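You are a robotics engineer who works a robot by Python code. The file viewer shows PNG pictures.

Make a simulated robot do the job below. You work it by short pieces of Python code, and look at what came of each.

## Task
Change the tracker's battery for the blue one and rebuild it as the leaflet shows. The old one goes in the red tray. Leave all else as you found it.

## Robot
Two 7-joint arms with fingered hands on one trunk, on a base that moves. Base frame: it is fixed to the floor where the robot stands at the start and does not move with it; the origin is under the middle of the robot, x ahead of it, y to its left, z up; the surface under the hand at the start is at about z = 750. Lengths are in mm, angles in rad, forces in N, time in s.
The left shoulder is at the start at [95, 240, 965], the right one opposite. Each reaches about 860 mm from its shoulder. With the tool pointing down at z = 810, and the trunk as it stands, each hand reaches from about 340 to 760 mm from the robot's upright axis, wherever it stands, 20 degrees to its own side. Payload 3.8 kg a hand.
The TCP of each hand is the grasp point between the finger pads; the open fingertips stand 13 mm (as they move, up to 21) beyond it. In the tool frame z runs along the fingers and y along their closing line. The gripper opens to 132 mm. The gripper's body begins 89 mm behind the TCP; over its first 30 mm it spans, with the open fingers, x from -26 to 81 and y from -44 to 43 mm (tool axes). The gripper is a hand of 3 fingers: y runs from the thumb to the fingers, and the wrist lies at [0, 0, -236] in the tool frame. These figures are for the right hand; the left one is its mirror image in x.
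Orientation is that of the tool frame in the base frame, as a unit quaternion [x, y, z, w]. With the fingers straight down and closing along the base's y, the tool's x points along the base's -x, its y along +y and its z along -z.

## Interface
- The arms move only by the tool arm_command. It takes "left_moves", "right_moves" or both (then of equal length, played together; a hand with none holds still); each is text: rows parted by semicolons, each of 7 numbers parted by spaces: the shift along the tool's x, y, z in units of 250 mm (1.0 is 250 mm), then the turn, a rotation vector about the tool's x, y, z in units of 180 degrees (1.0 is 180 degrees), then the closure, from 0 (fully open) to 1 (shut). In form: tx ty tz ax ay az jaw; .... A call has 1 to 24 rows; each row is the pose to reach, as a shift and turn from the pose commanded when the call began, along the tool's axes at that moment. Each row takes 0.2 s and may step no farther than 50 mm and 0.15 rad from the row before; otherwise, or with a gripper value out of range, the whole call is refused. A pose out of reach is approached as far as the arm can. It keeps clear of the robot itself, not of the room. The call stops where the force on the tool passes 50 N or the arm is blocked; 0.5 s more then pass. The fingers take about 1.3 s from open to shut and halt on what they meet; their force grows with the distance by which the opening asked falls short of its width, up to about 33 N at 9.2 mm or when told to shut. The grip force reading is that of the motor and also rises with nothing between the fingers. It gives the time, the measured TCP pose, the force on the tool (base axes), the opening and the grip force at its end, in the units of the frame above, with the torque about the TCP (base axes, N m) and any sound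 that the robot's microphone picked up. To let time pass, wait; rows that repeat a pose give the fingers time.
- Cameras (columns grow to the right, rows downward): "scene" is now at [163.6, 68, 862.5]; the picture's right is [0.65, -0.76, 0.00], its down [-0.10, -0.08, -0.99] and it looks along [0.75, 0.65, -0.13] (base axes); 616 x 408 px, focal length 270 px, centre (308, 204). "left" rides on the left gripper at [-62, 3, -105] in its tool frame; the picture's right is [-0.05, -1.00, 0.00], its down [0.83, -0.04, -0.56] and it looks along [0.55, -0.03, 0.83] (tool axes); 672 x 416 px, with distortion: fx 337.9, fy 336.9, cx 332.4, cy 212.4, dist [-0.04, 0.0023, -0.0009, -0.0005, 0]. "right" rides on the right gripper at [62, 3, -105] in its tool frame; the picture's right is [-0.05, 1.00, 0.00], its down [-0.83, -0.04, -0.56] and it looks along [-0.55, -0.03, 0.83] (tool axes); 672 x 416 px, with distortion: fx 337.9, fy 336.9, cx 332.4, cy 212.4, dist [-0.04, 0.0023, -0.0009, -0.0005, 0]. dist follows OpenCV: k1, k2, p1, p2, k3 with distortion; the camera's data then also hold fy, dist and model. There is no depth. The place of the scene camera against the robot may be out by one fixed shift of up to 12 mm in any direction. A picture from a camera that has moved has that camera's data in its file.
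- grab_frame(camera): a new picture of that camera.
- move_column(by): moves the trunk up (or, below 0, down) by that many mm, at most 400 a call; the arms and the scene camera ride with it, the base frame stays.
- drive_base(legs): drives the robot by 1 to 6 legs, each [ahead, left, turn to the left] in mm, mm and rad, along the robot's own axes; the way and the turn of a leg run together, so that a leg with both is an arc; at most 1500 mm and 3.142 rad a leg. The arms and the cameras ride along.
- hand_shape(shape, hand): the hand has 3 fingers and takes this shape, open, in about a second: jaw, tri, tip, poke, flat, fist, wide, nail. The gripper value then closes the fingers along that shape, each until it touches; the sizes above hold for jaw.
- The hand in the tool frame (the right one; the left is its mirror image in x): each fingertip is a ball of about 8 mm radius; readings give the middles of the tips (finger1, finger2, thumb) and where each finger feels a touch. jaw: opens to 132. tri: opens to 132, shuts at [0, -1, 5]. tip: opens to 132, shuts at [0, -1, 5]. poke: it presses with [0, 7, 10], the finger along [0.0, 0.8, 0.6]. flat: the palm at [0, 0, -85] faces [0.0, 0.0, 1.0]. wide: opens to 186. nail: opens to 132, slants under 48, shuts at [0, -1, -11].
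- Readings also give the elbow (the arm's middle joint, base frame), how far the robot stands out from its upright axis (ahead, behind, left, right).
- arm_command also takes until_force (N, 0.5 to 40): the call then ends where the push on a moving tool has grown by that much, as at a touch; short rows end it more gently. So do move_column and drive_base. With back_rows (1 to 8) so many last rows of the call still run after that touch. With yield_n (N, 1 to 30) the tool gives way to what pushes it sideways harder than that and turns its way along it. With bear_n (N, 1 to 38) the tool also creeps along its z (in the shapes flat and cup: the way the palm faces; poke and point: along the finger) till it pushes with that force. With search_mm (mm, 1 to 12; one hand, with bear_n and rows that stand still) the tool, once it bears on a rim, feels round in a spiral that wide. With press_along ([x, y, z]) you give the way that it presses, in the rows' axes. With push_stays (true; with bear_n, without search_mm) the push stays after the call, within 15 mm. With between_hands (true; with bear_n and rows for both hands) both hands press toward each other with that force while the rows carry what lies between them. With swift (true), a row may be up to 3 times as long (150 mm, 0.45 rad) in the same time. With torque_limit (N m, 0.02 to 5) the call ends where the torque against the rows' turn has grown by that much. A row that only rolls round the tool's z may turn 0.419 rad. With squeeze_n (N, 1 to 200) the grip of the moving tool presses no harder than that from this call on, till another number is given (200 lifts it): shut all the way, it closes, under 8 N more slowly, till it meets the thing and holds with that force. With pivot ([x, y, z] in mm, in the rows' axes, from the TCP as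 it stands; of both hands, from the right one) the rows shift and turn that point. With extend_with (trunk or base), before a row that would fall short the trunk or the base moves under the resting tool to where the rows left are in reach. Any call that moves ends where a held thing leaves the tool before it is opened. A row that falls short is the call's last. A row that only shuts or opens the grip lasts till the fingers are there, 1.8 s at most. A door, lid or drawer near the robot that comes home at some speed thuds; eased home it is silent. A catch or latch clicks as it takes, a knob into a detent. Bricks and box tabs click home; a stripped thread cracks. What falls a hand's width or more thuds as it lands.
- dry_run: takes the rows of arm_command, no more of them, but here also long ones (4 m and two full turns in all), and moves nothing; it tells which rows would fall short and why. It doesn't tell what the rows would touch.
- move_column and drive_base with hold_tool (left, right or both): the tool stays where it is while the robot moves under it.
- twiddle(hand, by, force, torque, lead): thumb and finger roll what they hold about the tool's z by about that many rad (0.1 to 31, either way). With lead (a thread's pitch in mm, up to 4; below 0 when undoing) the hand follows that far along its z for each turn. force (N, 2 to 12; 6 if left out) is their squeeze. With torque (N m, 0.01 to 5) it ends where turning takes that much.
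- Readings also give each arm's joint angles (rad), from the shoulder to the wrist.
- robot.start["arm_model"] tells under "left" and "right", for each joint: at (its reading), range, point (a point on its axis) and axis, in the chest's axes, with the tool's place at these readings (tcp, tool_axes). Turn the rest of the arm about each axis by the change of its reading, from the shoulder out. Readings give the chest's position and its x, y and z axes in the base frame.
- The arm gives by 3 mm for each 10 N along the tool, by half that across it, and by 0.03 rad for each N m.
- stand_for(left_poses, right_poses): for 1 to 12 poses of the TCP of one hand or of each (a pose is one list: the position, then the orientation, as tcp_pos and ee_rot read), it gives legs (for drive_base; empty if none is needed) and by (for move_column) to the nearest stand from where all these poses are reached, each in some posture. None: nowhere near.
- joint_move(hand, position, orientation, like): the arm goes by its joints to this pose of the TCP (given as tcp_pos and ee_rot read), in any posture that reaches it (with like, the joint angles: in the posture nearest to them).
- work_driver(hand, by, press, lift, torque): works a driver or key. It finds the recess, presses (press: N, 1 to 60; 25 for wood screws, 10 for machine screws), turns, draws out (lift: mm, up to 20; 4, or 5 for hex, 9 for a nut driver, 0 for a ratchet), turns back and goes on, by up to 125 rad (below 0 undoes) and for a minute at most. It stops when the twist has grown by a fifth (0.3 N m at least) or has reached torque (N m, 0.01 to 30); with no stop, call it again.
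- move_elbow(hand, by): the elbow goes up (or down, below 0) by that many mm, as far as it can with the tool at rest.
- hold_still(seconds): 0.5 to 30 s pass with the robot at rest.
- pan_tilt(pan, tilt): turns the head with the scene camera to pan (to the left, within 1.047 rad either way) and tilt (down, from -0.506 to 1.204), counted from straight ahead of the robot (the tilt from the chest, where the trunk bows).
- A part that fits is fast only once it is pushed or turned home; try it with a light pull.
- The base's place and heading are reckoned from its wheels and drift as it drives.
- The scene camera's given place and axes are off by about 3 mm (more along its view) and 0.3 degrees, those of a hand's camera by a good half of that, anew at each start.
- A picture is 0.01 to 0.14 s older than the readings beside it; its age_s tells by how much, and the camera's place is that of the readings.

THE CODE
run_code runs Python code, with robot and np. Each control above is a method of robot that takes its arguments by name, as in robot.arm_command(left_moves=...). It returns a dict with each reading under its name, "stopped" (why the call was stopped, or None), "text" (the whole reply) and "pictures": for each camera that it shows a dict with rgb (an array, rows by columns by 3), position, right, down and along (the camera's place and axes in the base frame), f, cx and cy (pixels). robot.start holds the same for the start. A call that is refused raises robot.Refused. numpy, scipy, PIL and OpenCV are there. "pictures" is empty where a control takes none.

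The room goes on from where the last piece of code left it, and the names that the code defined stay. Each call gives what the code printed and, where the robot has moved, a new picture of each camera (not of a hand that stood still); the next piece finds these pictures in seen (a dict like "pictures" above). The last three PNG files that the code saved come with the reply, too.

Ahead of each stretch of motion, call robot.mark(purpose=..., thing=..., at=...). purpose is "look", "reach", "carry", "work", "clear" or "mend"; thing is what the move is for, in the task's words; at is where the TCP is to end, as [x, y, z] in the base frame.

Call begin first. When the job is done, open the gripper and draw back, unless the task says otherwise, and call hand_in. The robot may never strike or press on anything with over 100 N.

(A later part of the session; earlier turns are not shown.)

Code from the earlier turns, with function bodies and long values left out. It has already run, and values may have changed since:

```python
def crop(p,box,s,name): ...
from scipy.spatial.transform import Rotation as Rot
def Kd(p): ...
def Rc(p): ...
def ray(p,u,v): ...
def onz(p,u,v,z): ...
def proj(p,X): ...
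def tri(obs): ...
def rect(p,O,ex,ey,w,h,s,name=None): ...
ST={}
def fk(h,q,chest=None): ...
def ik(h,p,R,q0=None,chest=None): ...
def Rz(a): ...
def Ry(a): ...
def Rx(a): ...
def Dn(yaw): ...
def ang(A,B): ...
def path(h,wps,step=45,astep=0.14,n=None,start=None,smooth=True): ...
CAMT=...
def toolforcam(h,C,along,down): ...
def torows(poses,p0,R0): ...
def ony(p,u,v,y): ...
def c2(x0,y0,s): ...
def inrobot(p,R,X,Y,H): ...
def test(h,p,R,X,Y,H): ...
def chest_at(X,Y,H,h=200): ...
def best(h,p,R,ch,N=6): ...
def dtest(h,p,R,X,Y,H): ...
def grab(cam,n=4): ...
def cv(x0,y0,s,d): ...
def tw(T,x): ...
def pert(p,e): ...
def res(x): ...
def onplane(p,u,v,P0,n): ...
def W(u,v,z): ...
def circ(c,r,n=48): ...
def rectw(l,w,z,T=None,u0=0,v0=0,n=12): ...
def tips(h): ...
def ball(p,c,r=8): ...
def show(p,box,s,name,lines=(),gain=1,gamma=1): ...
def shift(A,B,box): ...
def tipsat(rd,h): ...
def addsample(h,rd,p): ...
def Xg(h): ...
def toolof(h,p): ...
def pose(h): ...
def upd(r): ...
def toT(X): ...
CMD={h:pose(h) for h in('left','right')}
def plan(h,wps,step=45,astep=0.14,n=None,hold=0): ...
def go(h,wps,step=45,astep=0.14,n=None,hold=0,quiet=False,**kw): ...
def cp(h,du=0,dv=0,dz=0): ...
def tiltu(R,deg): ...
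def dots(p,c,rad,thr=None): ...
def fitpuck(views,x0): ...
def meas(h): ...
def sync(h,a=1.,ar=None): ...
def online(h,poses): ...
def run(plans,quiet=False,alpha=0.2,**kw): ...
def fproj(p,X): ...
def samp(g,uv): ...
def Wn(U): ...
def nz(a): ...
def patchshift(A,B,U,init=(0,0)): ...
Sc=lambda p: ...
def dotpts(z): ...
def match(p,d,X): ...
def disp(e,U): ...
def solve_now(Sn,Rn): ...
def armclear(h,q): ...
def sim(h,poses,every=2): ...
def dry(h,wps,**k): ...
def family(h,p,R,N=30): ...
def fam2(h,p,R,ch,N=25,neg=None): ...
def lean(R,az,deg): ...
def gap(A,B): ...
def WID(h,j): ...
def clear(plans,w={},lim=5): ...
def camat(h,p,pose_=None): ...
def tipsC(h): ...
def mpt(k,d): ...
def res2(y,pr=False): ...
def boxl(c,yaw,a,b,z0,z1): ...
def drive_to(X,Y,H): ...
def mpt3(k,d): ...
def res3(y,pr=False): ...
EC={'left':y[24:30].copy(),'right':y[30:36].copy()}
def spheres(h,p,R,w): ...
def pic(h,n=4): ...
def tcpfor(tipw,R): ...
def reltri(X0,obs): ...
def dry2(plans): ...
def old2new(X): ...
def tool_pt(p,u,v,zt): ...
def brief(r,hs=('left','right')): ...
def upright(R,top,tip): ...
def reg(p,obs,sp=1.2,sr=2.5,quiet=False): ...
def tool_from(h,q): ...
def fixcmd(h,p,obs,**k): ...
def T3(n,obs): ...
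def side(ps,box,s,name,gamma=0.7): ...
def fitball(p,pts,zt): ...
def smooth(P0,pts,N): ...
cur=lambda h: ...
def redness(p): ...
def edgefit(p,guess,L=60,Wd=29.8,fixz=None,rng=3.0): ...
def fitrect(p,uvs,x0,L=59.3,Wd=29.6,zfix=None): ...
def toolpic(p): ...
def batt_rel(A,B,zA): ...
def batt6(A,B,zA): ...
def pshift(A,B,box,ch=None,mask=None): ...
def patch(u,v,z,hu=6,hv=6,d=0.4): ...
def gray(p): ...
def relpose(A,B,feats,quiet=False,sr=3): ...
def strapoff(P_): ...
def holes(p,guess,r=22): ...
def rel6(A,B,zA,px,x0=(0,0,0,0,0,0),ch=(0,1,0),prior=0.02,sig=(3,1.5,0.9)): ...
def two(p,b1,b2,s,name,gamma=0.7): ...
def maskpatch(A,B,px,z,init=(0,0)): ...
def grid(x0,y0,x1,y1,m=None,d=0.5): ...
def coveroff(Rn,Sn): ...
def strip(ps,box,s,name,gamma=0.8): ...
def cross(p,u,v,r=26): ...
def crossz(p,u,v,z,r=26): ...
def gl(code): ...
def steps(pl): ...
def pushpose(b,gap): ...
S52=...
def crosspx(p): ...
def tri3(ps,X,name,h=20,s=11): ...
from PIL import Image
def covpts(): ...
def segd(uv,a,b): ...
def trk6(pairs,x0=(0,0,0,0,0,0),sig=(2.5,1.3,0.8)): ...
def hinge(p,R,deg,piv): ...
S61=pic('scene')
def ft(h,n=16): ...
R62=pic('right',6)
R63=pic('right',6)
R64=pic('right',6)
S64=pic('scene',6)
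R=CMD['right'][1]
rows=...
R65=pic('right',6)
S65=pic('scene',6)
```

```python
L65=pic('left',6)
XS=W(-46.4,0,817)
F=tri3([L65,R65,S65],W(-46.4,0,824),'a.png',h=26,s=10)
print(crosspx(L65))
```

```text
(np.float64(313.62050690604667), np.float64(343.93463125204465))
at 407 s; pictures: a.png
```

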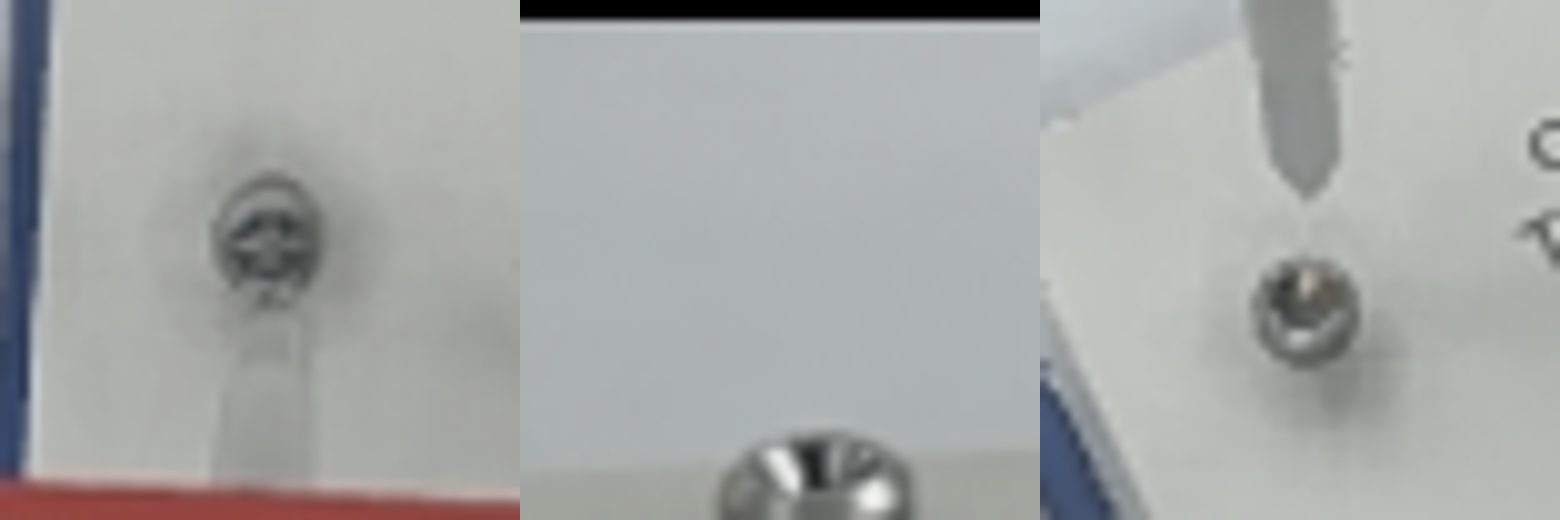

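```python
d,e=reltri(XS,[(L65,F[0](268,245),F[0](267,283)),(S65,F[2](1307,299),F[2](1308,204))]);print(d,e)
print(F[0](267,283))
```

```text
[ 0.71  0.62 15.73] [array([0.7, 0.3]), array([-0.6,  0.2])]
(np.float64(333.25), np.float64(78.85))
at 407 s; pictures: none, as the robot has not moved
```

```python
tgt=cp('left',-0.4,-0.4,-10.5)
robot.mark(purpose='reach',thing='left screw (driver bit)',at=tgt.tolist())
r=go('left',[(tgt,CMD['left'][1],1.0)],n=4,hold=1,alpha=0)
L66=pic('left',6);R66=pic('right',6);S66=pic('scene',6)
F=tri3([L66,R66,S66],W(-46.4,0,819),'a.png',h=24,s=11)
```

```text
Traceback (most recent call last):
  File "code28", line 22, in run
    r=upd(robot.arm_command(**args,**kw))
  File "code23", line 21, in upd
    if h+'_tcp_pos' in r and r[h+'_tcp_pos']!=old[h] and np.linalg.norm(toolof(h,p)[0]-r[h+'_tcp_pos'])<4: addsample(h,r,p)
                                                                        ~~~~~~^^^^^
  File "code23", line 11, in toolof
    t,Rx_=Xg(h);R=Rc(p)@Rx_.T;return p['position']-R@t,R
          ~~^^^
  File "code23", line 7, in Xg
    n=len(XS[h]);t=(np.sum([a for a,b in XS[h]],0)+6*CAMT[h][0])/(n+6);t=np.clip(t,CAMT[h][0]-.5,CAMT[h][0]+.5)
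          ~~^^^
IndexError: only integers, slices (`:`), ellipsis (`...`), numpy.newaxis (`None`) and integer or boolean arrays are valid indices
at 408 s; pictures: scene, left
```

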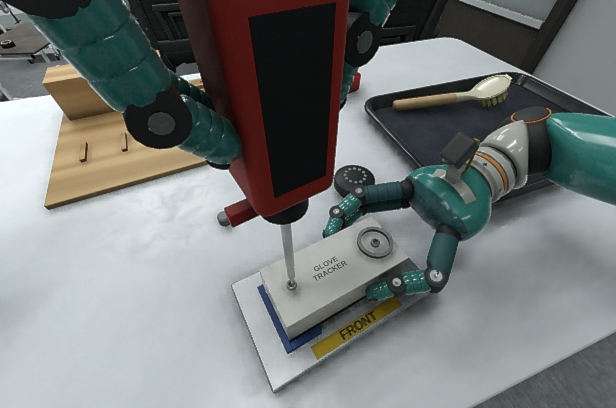

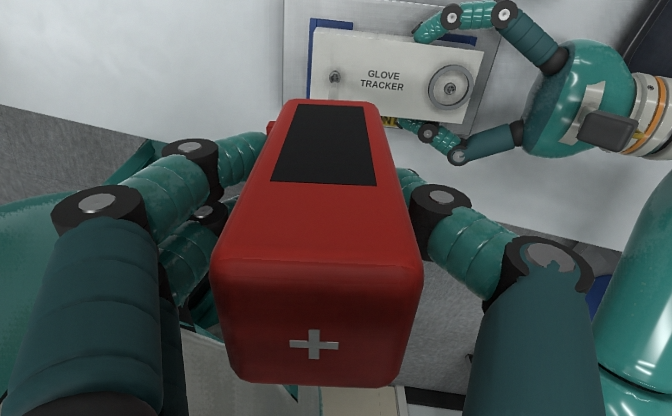

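```python
SCRL=W(-46.4,0,817)
XS={}
for h,P in (('left',L65),('right',R65)):
    e=EC[h];R0=Rc(P)@Rot.from_rotvec(-np.array(e[3:])/1000).as_matrix();p0=P['position']-R0@e[:3]
    t,R=P['tool'];xt=R.T@(p0-t);xR=R.T@R0;n=100
    XS[h]=[((xt*(n+6)-6*CAMT[h][0])/n,xR)]*n;print(h,xt,Xg(h)[0])
CMD['left']=(tgt,CMD['left'][1])
upd({})
print(toT(meas('left')[0])-toT(tgt),ST['left_wrist_force'],ST['stopped'])
L66=pic('left',6);R66=pic('right',6);S66=pic('scene',6)
F=tri3([L66,R66,S66],W(-46.4,0,819),'a.png',h=24,s=11)
```

```text
left [ -61.5     3.05 -105.12] [ -61.5     3.05 -105.12]
right [  61.85    3.08 -105.41] [  61.85    3.08 -105.41]
[0.2  0.72 1.19] [0.1, 0.2, -3.3] None
at 408 s; pictures: a.png
```

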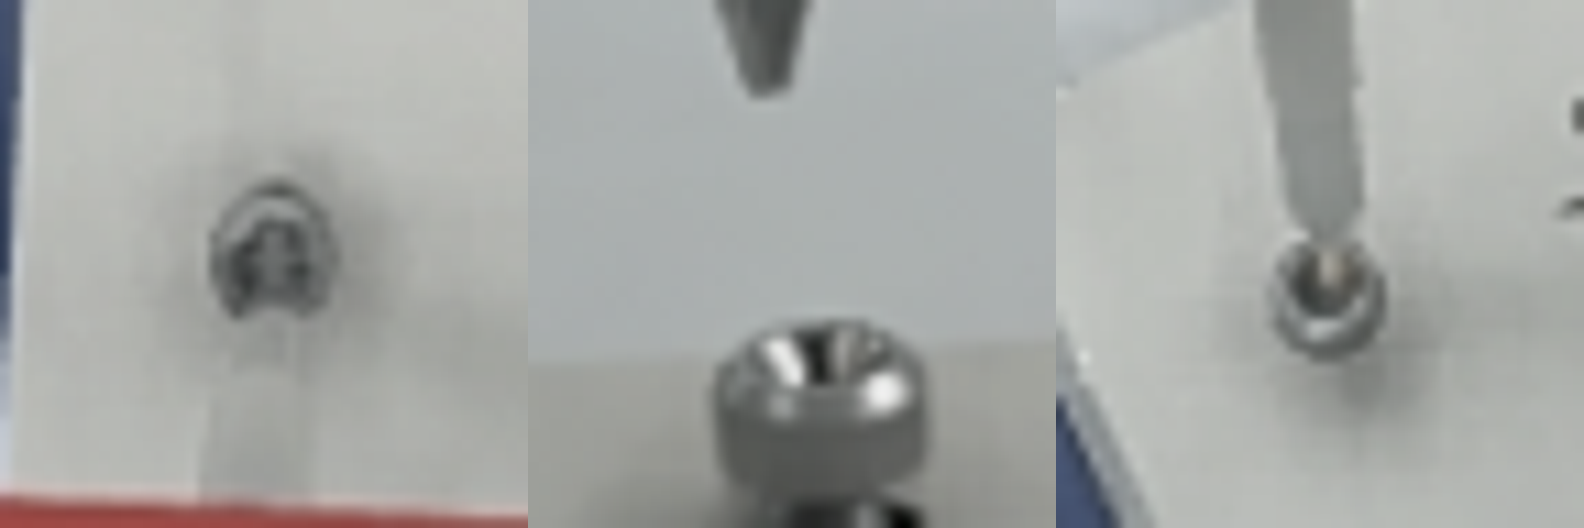

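```python
d,e=reltri(SCRL,[(L66,F[0](273,256),F[0](273,275)),(R66,F[1](822,358),F[1](770,96)),(S66,F[2](1329,285),F[2](1325,240))]);print(d,e)
d,e=reltri(SCRL,[(R66,F[1](822,358),F[1](770,96)),(S66,F[2](1329,285),F[2](1325,240))]);print(d,e)
print(F[0](273,275))
```

```text
[-0.1  -0.43  9.55] [array([-0.4,  1.9]), array([2.5, 1.1]), array([-0.1, -0.4])]
[-0.26 -1.28 10.09] [array([ 0.5, -0.3]), array([0.2, 0.2])]
(np.float64(334.3636363636364), np.float64(78.54545454545455))
at 408 s; pictures: none, as the robot has not moved
```

```python
tgt=cp('left',0.2,1.2,-4.2)
robot.mark(purpose='reach',thing='left screw (driver bit)',at=tgt.tolist())
r=go('left',[(tgt,CMD['left'][1],1.0)],n=3,hold=1,alpha=0)
L67=pic('left',6);R67=pic('right',6);S67=pic('scene',6)
F=tri3([L67,R67,S67],W(-46.4,0,819),'a.png',h=24,s=11)
```

```text
left cmd [-43.76   0.93 981.09] meas-cmd [-0.05  0.48 -0.08] deg 0.16
t=409.0
 left p=[291.8 299.4 981. ] uvz=[-43.82   1.41 981.02] z=[-0.023, -0.023, -0.999] yaw=19.87 Fuvz=[-0.34 -0.73 -3.5 ] Tuvz=[ 0.   -0.02  0.  ] w=37.7 ff=32.8 q=[ 1.47  0.81 -1.07  2.31 -1.5   1.7   1.08] tips=[[-12.6, 28.0, 5.3], [12.1, 27.1, 4.9], [-0.2, -26.0, 3.0]]
  | left_touch: [[-11.9, 22.4, 5.3], [11.6, 21.8, 5.1], [-0.7, -20.6, 3.1]]
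  | right_touch: [[12.0, 29.7, 4.0], [-10.6, 29.3, 5.2], [-0.2, -29.3, 3.4]]
at 409 s; pictures: scene, left, a.png
```

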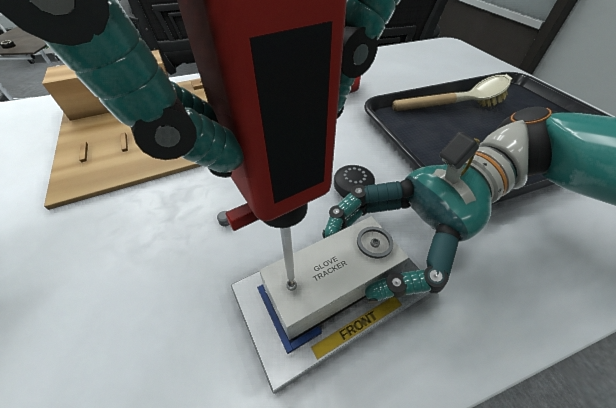

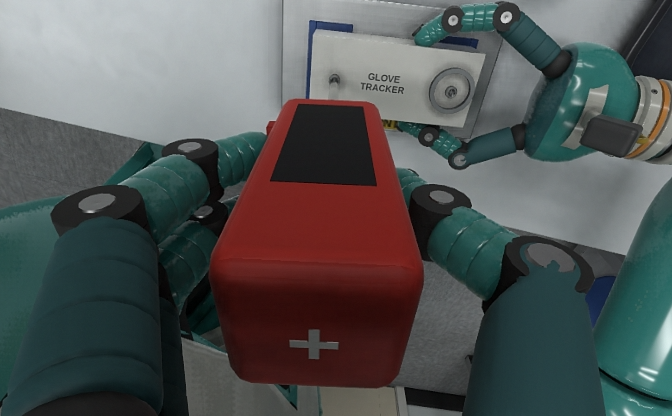

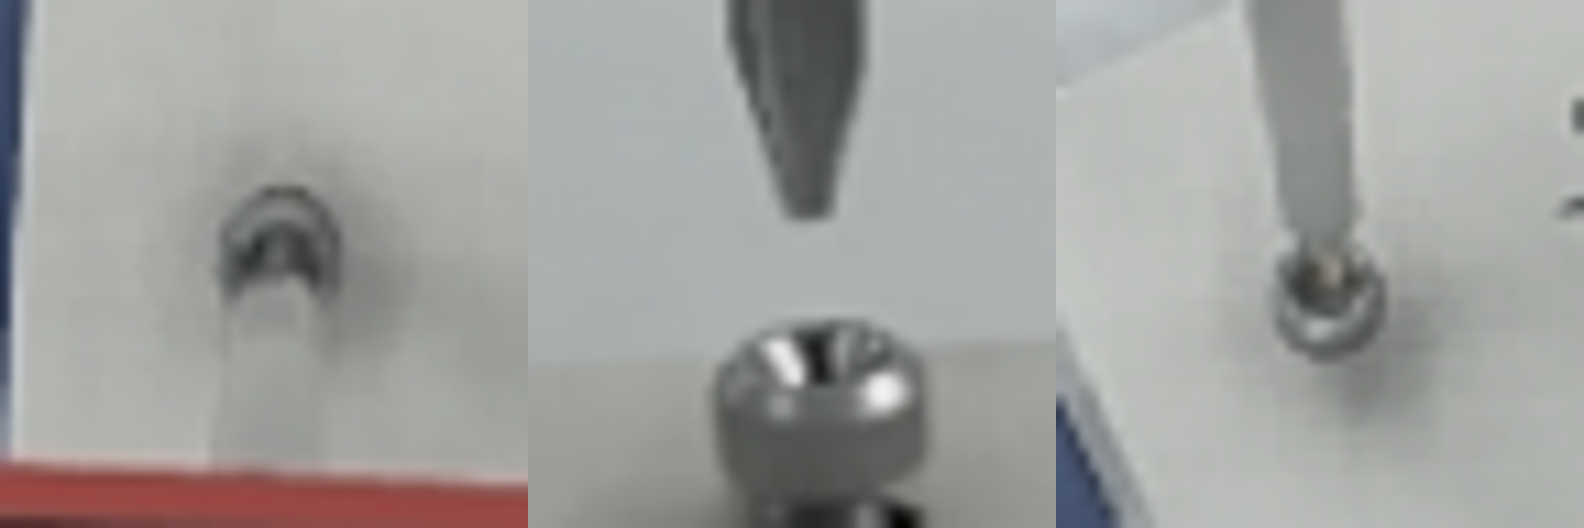

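```python
robot.mark(purpose='work',thing='left screw',at=cp('left',0,0,-12).tolist())
r=upd(robot.work_driver(hand='left',by=60,press=12,lift=7))
print('\n'.join(l for l in r['text'].split('\n') if not l.startswith(('left_j','right_j','chest','head','stands','robot x','trunk','left j','right j'))))
sync('left');print(toT(CMD['left'][0]),toT(meas('right')[0]))
L68=pic('left',6);R68=pic('right',6);S68=pic('scene',6)
F=tri3([L68,R68,S68],W(-46.4,0,816),'a.png',h=24,s=11)
strip([R67,R68],(210,10,470,370),2.6,'b.png')
```

```text
t: 431.6
left_tcp_pos: [292.2, 295.7, 969.1]
left_ee_rot: [-0.196, 0.98, 0.021, -0.02]
left_wrist_force: [-1.3, 0.4, -7.1]
left_ft_torque: [0.02, 0.01, 0.44]
left_grip_width: 38.1
left_finger_force: 32.9
left_shape: jaw
left_fingertips: [[-12.6, 28.0, 5.3], [12.2, 25.4, 5.1], [-0.2, -26.0, 3.0]]
left_touch: [[-11.7, 22.3, 5.5], [10.8, 20.4, 5.6], [0.4, -19.5, 2.6]]
left_elbow: [474.2, 532.6, 1167.3]
right_tcp_pos: [312.4, 231.4, 793.9]
right_ee_rot: [0.467, 0.642, 0.358, -0.492]
right_wrist_force: [-0.3, -2.0, 3.0]
right_ft_torque: [0.0, 0.09, -0.07]
right_grip_width: 52.7
right_finger_force: 11.8
right_shape: jaw
right_fingertips: [[12.6, 35.3, 5.4], [-11.7, 34.0, 5.1], [0.7, -35.8, 3.8]]
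right_touch: [[10.9, 29.6, 4.5], [-11.4, 28.6, 5.4], [-0.3, -28.7, 4.4]]
right_elbow: [113.3, -4.7, 980.5]
heard: click
turned: 0.0
stopped: the twist has grown
[-39.77   1.08 969.56] [ 26.32   0.72 794.02]
at 432 s; pictures: scene, left, a.png, b.png
```

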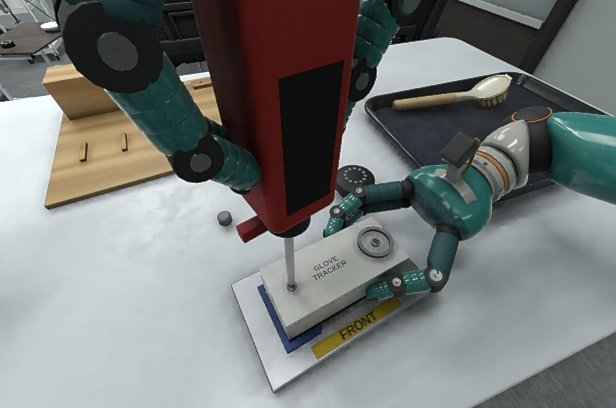

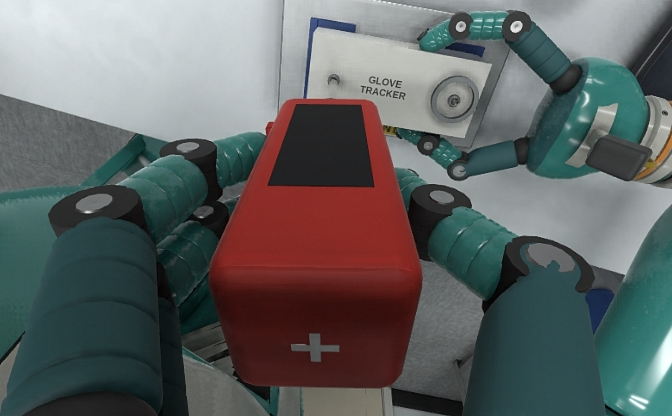

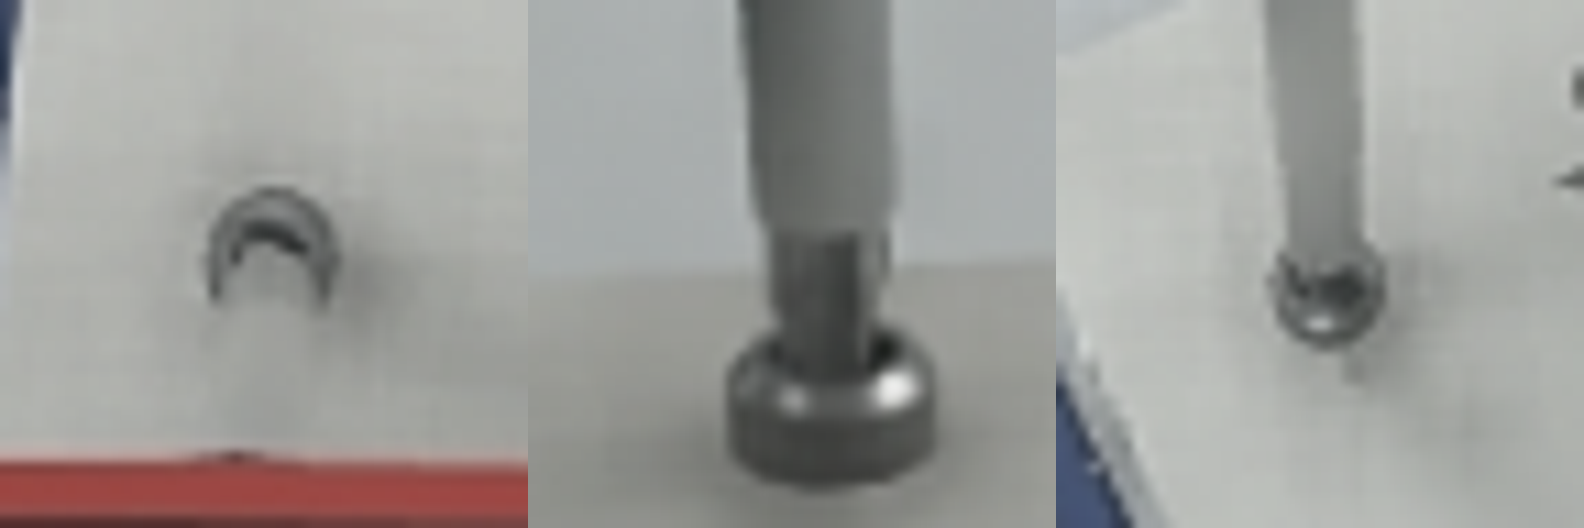

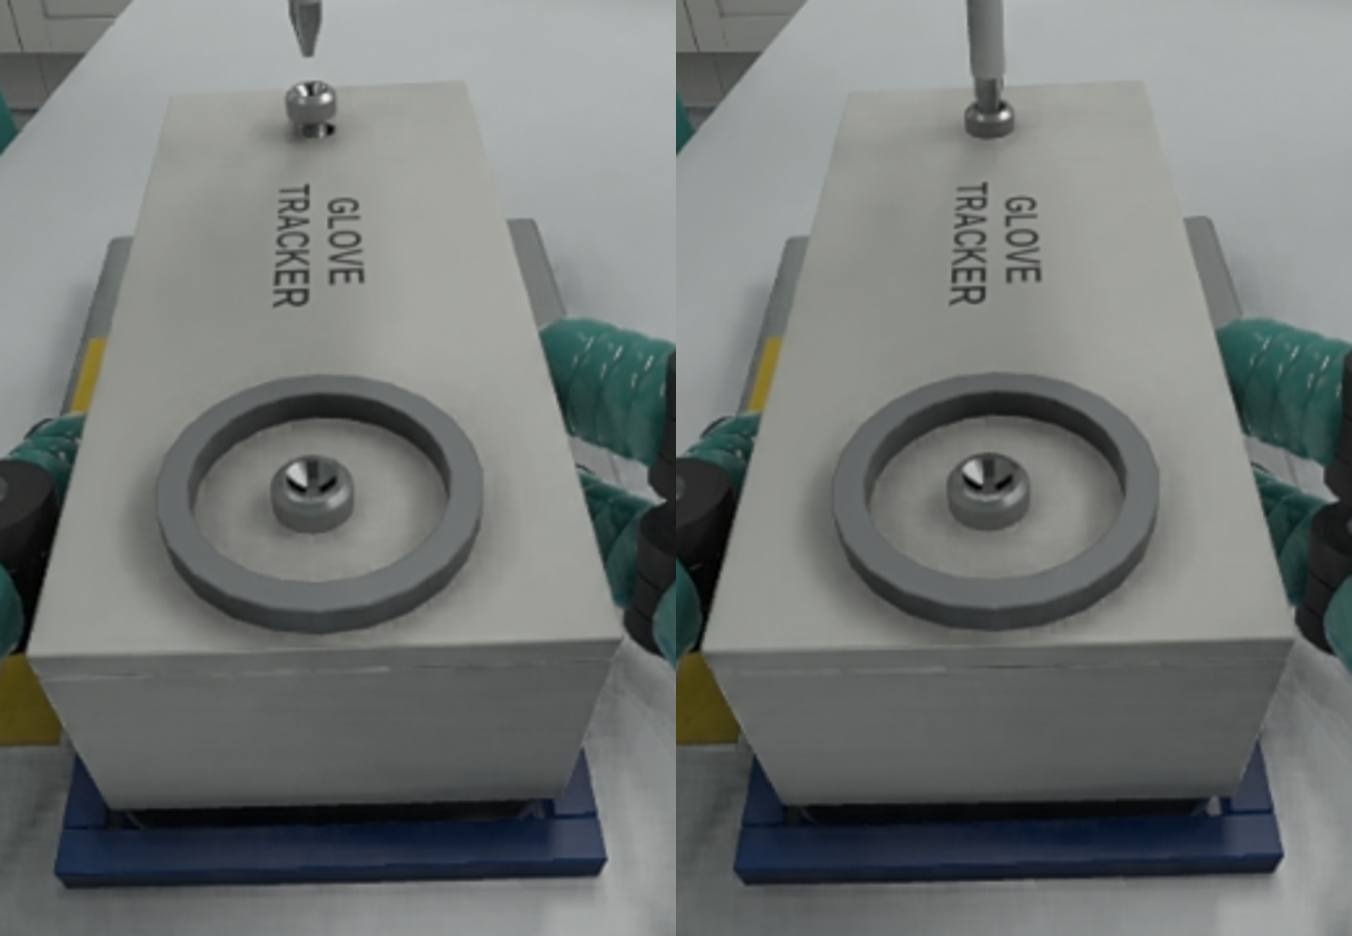

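```python
tL,RLm=L68['tool']
print('tip by screw',RLm.T@(W(-46.2,-0.3,810.6)-tL),crosspx(L68))
TOP=tool_pt(L68,*crosspx(L68),-61.7);TIP=tool_pt(L68,333.9,81.2,159.3);print(TOP,TIP)
RW=upright(Dn(20),TOP,TIP)
p,R=CMD['left'];tip0=p+R@TIP
R2=Rz(2.5)@R
rows=[(tip0-R2@TIP+[0,0,0.3],R2,1.0),(tip0-R2@TIP+[0,0,2],R2,1.0),(tip0-R2@TIP+[0,0,5],R2,1.0),(tip0-R2@TIP+[0,0,10],R2,1.0)]
rows+=smooth(rows[-1],[(tcpfor(W(-36,-0.3,828),RW),RW,1.0),(tcpfor(W(36,-0.3,828),RW),RW,1.0),(tcpfor(W(46.2,-0.3,823),RW),RW,1.0)],10)
pl={'left':rows};print(steps(pl),clear(pl,{'left':50,'right':60}),dry2(pl))
print(toT(R68['position']))
```

```text
tip by screw [ -4.14  -1.13 159.04] (np.float64(314.7505709295275), np.float64(347.2261986399436))
[  2.75   3.26 -61.7 ] [ -3.13  -1.74 159.3 ]
left 14 max step 13 mm 0.054 rad total turn 3
gaps [65, 66, 66, 67, 66, 63, 56, 48, 42, 39, 40, 42, 43, 41]
['every row is in reach']
True (True, [65, 66, 66, 67, 66, 63, 56, 48, 42, 39, 40, 42, 43, 41]) True
[110.4    3.86 880.11]
at 432 s; pictures: scene
```

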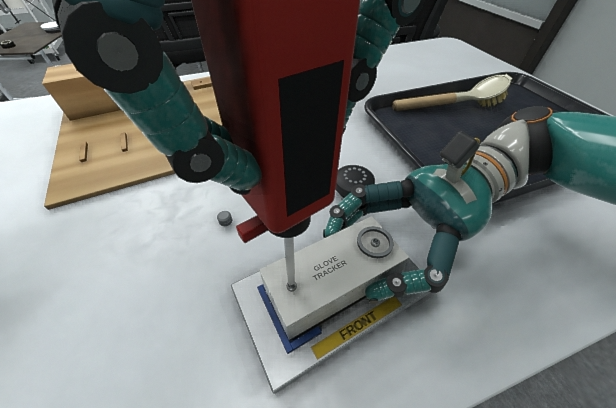

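```python
print(toT(onz(L68,586,155,895)),toT(onz(L68,586,155,905)))
robot.mark(purpose='reach',thing='right screw (to finish tightening)',at=rows[-1][0].tolist())
r=run({'left':rows+[rows[-1]]},alpha=0.5)
L69=pic('left',6);R69=pic('right',6);S69=pic('scene',6)
SCRR=W(46.2,0,813.5)
F=tri3([L69,R69,S69],W(46.2,0,817),'a.png',h=30,s=9)
strip([R68,R69],(210,10,470,370),2.6,'b.png')
```

```text
[102.24   3.03 895.  ] [ 94.06   6.55 905.  ]
left cmd [ 48.02   0.88 982.33] meas-cmd [ 0.49 -1.69  0.44] deg 0.58
t=434.7
 left p=[317.9 210.8 982.8] uvz=[ 48.5   -0.81 982.77] z=[-0.02, -0.028, -0.999] yaw=19.45 Fuvz=[ 0.7  -0.12 -3.5 ] Tuvz=[-0.04  0.   -0.01] w=38.0 ff=32.9 q=[ 1.54  0.62 -1.11  1.96 -1.55  1.7   0.92] tips=[[-12.6, 28.0, 5.3], [12.0, 27.0, 5.2], [0.3, -25.2, 3.0]]
  | left_touch: [[-11.7, 21.5, 5.0], [11.3, 21.5, 5.3], [0.2, -19.5, 3.4]]
  | right_touch: [[12.2, 28.8, 5.2], [-10.7, 29.0, 5.6], [-0.4, -28.4, 4.6]]
at 435 s; pictures: scene, left, a.png, b.png
```

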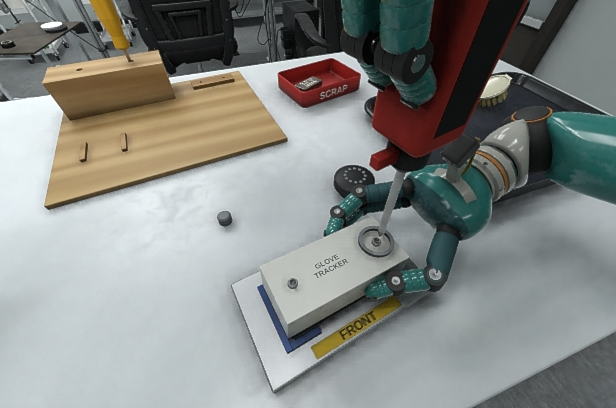

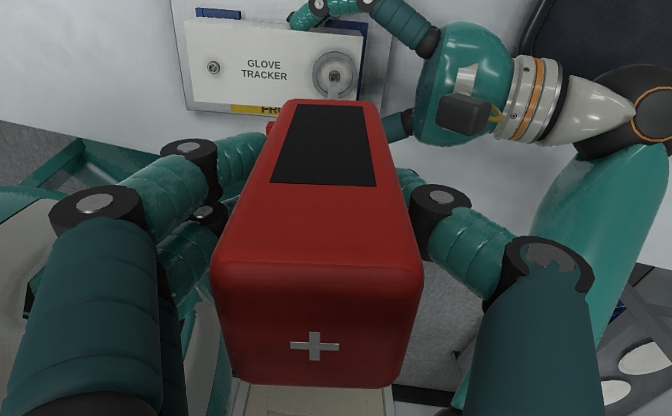

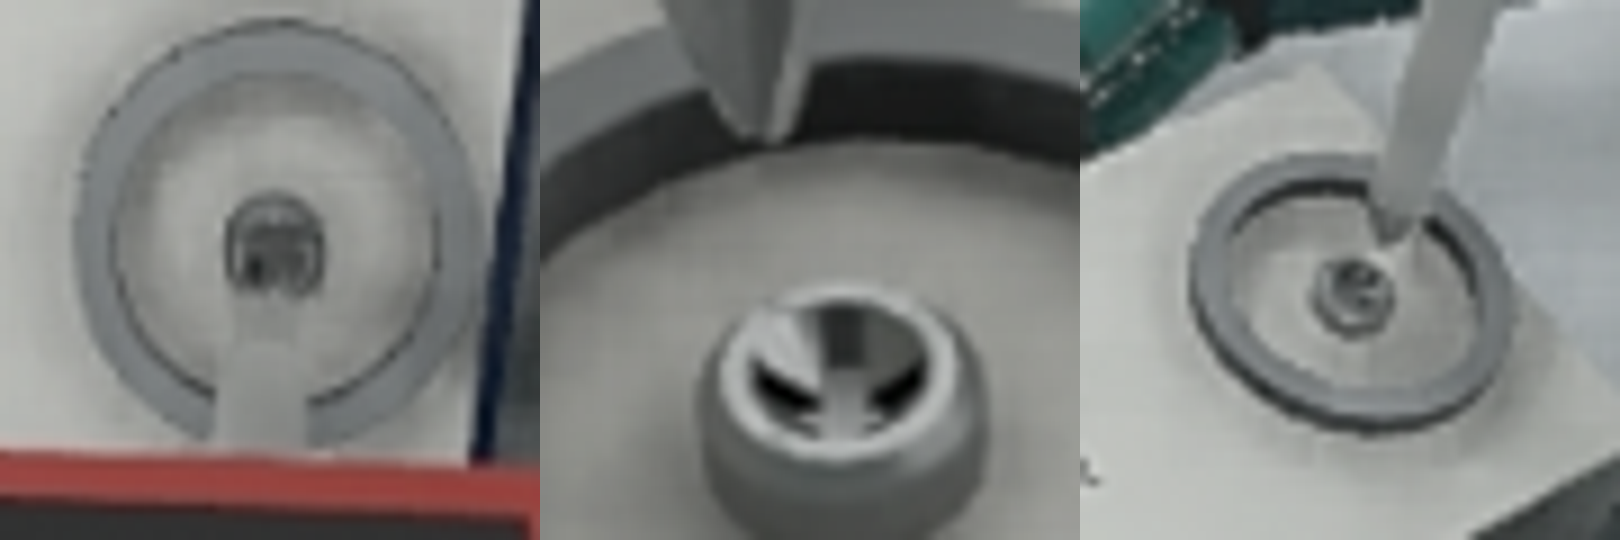

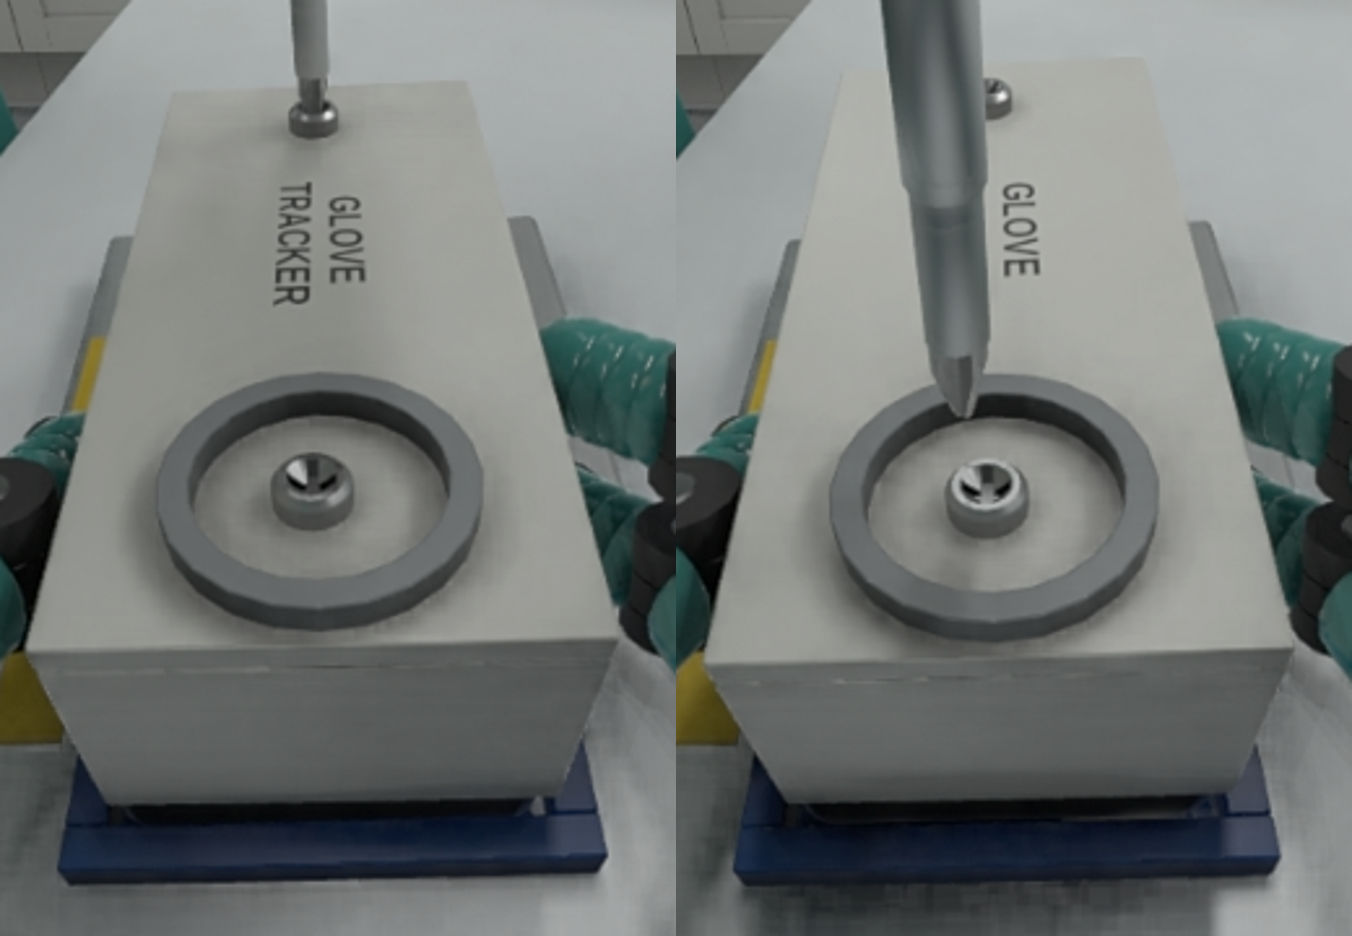

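```python
strip([S65,S68,S69],(245,255,345,365),6,'b.png',gamma=0.6)
side([R65,R69],(220,295,470,365),6,'a.png',gamma=0.5)
exS=[((378,240),(400,170),8),((290,290),(285,200),8),((325,235),(360,205),9),((375,290),(440,272),12)]
exR=[((330,170),(310,10),22),((330,60),(330,0),14),((425,150),(445,220),14),((235,180),(215,250),14)]
x69=trk6([(S65,S69,exS),(R65,R69,exR)],x0=(-1,0,3,0,2.7,0))
print(ST['right_wrist_force'],ST['right_ft_torque'],toT(meas('right')[0]),toT(CMD['right'][0]))
Image.fromarray(L69['rgb']).crop((170,0,400,130)).resize((1380,780),Image.BICUBIC).save('c.png')
```

```text
x [-0.5  -0.47  2.48 -0.57  2.06 -0.23] err 0.118
[-62. -26.] [-0.56 -0.21  4.97]
[-62.  26.] [-0.36 -0.21  4.45]
[ 62. -26.] [-0.64 -0.73  0.51]
[62. 26.] [-0.44 -0.73 -0.01]
[0.8, -1.3, 5.7] [0.02, 0.02, -0.01] [ 26.72   1.12 795.37] [ 25.03   1.63 792.86]
at 435 s; pictures: b.png, a.png, c.png
```

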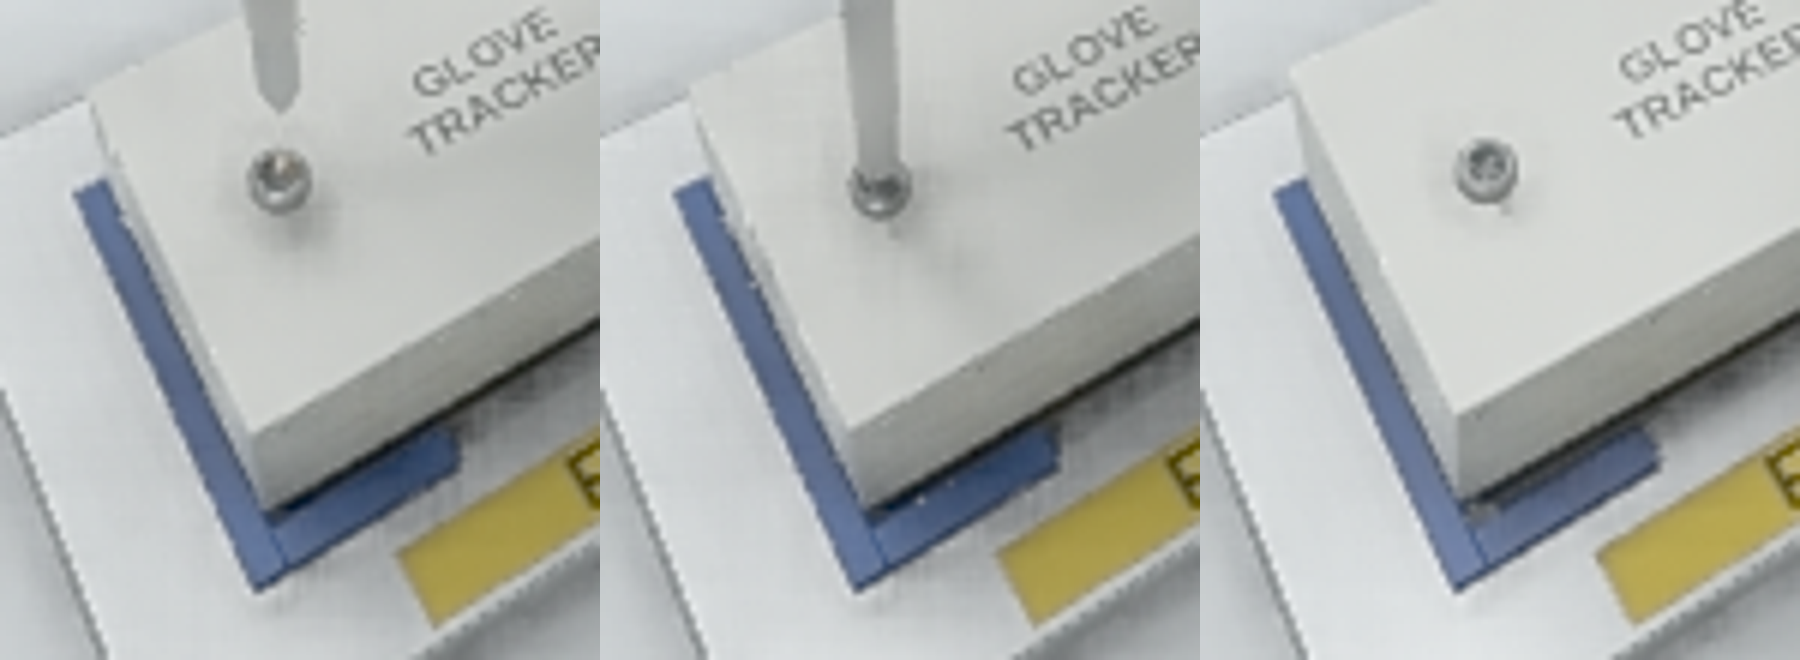

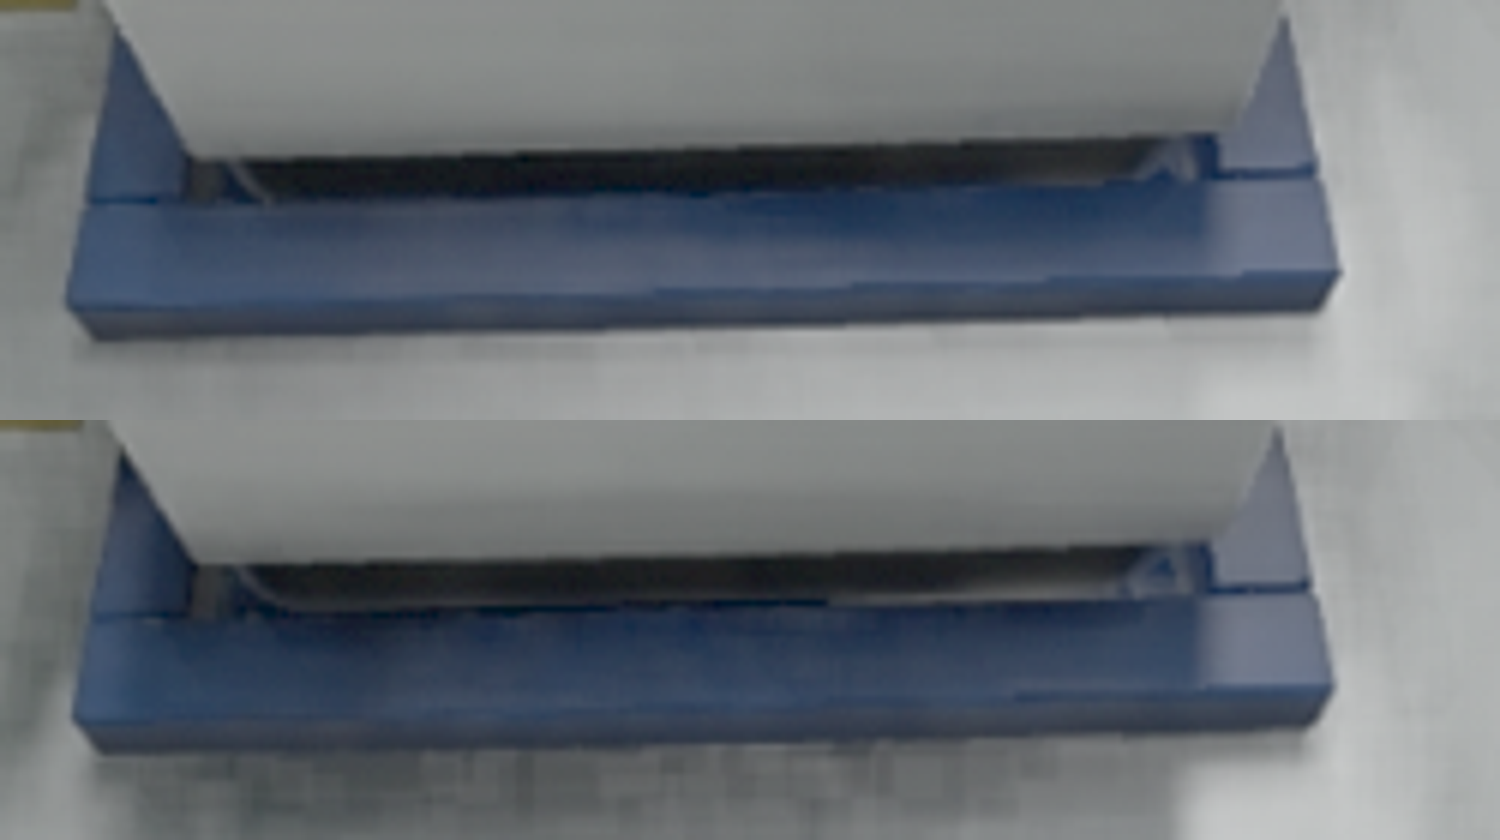

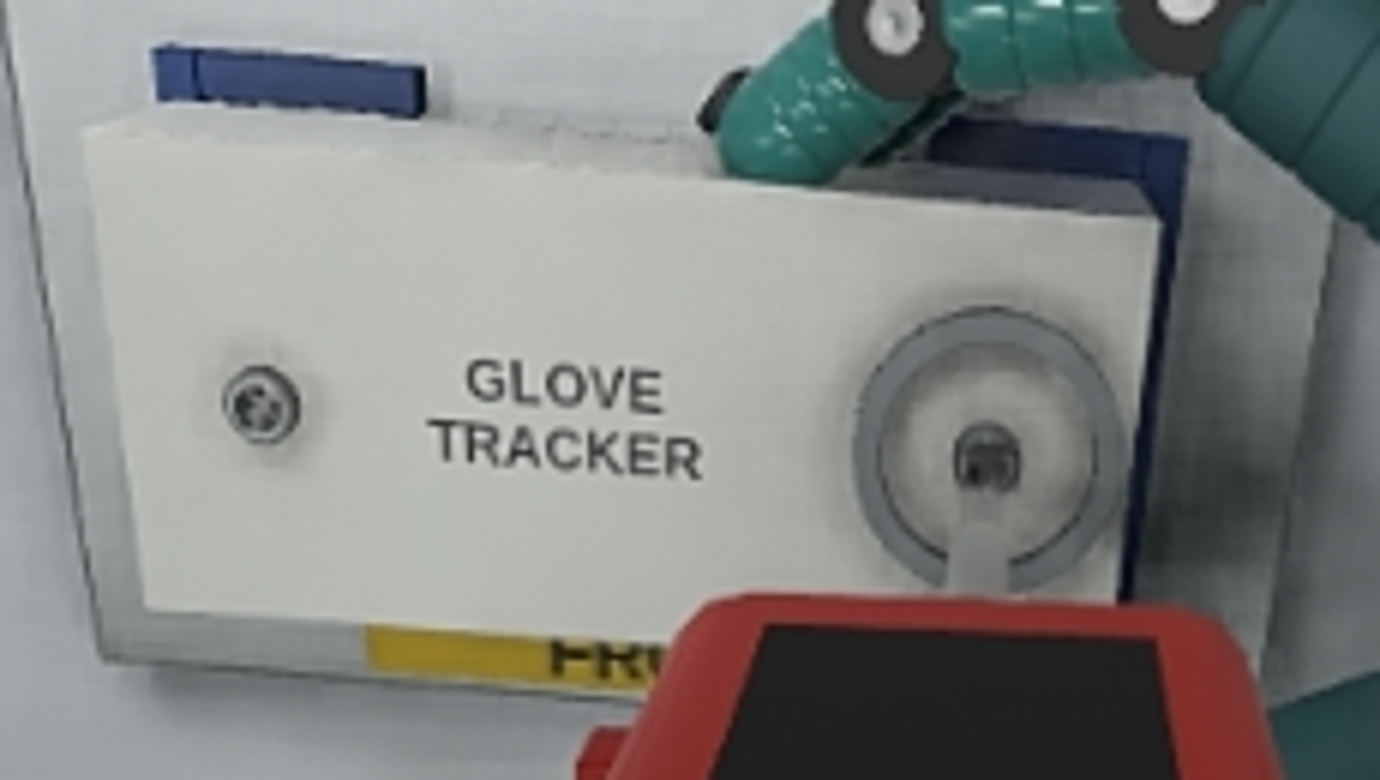

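```python
R=CMD['right'][1]
rows=[(cp('right',du,dv,dz),R,0.64) for du,dv,dz in [(1.0,0,0.8),(2.1,0,1.3),(3.2,0,1.3),(3.5,0,0.8),(3.1,0,0),(2.3,0,-0.5),(1.8,0,-0.6),(1.8,0,-0.6),(1.8,0,-0.6),(1.8,0,-0.6)]]
robot.mark(purpose='mend',thing='tracker (left end back into its cradle)',at=rows[-1][0].tolist())
r=run({'right':rows},alpha=0)
L70=pic('left',6);R70=pic('right',6);S70=pic('scene',6)
x70=trk6([(S65,S70,exS),(R65,R70,exR)],x0=(0,0,1,0,1,0))
strip([S65,S69,S70],(245,255,345,365),6,'b.png',gamma=0.6)
F=tri3([L70,R70,S70],W(46.2,0,817),'a.png',h=30,s=9)
```

```text
right cmd [ 26.83   1.63 792.26] meas-cmd [-0.19 -0.53  2.08] deg 0.68
t=436.8
 right p=[313.  232.2 794.3] uvz=[ 26.63   1.1  794.34] z=[-0.967, -0.002, -0.254] yaw=-70.98 Fuvz=[1.17 0.38 8.57] Tuvz=[-0.03  0.04  0.03] w=50.4 ff=10.0 q=[ 0.96  0.34 -1.05  0.86  2.24 -1.61 -0.41] tips=[[12.0, 33.2, 4.7], [-12.1, 33.1, 5.5], [0.3, -34.3, 4.0]]
  | left_touch: [[-12.3, 22.1, 4.9], [10.5, 21.7, 5.4], [0.3, -20.7, 2.9]]
  | right_touch: [[12.2, 28.9, 4.5], [-11.3, 28.5, 5.3], [-0.3, -29.1, 4.0]]
x [ 0.33  0.3   1.39 -0.04  2.21 -0.35] err 0.104
[-62. -26.] [0.22 0.68 3.81]
[-62.  26.] [0.54 0.68 3.77]
[ 62. -26.] [ 0.13 -0.07 -0.98]
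[62. 26.] [ 0.44 -0.08 -1.02]
at 437 s; pictures: scene, b.png, a.png
```

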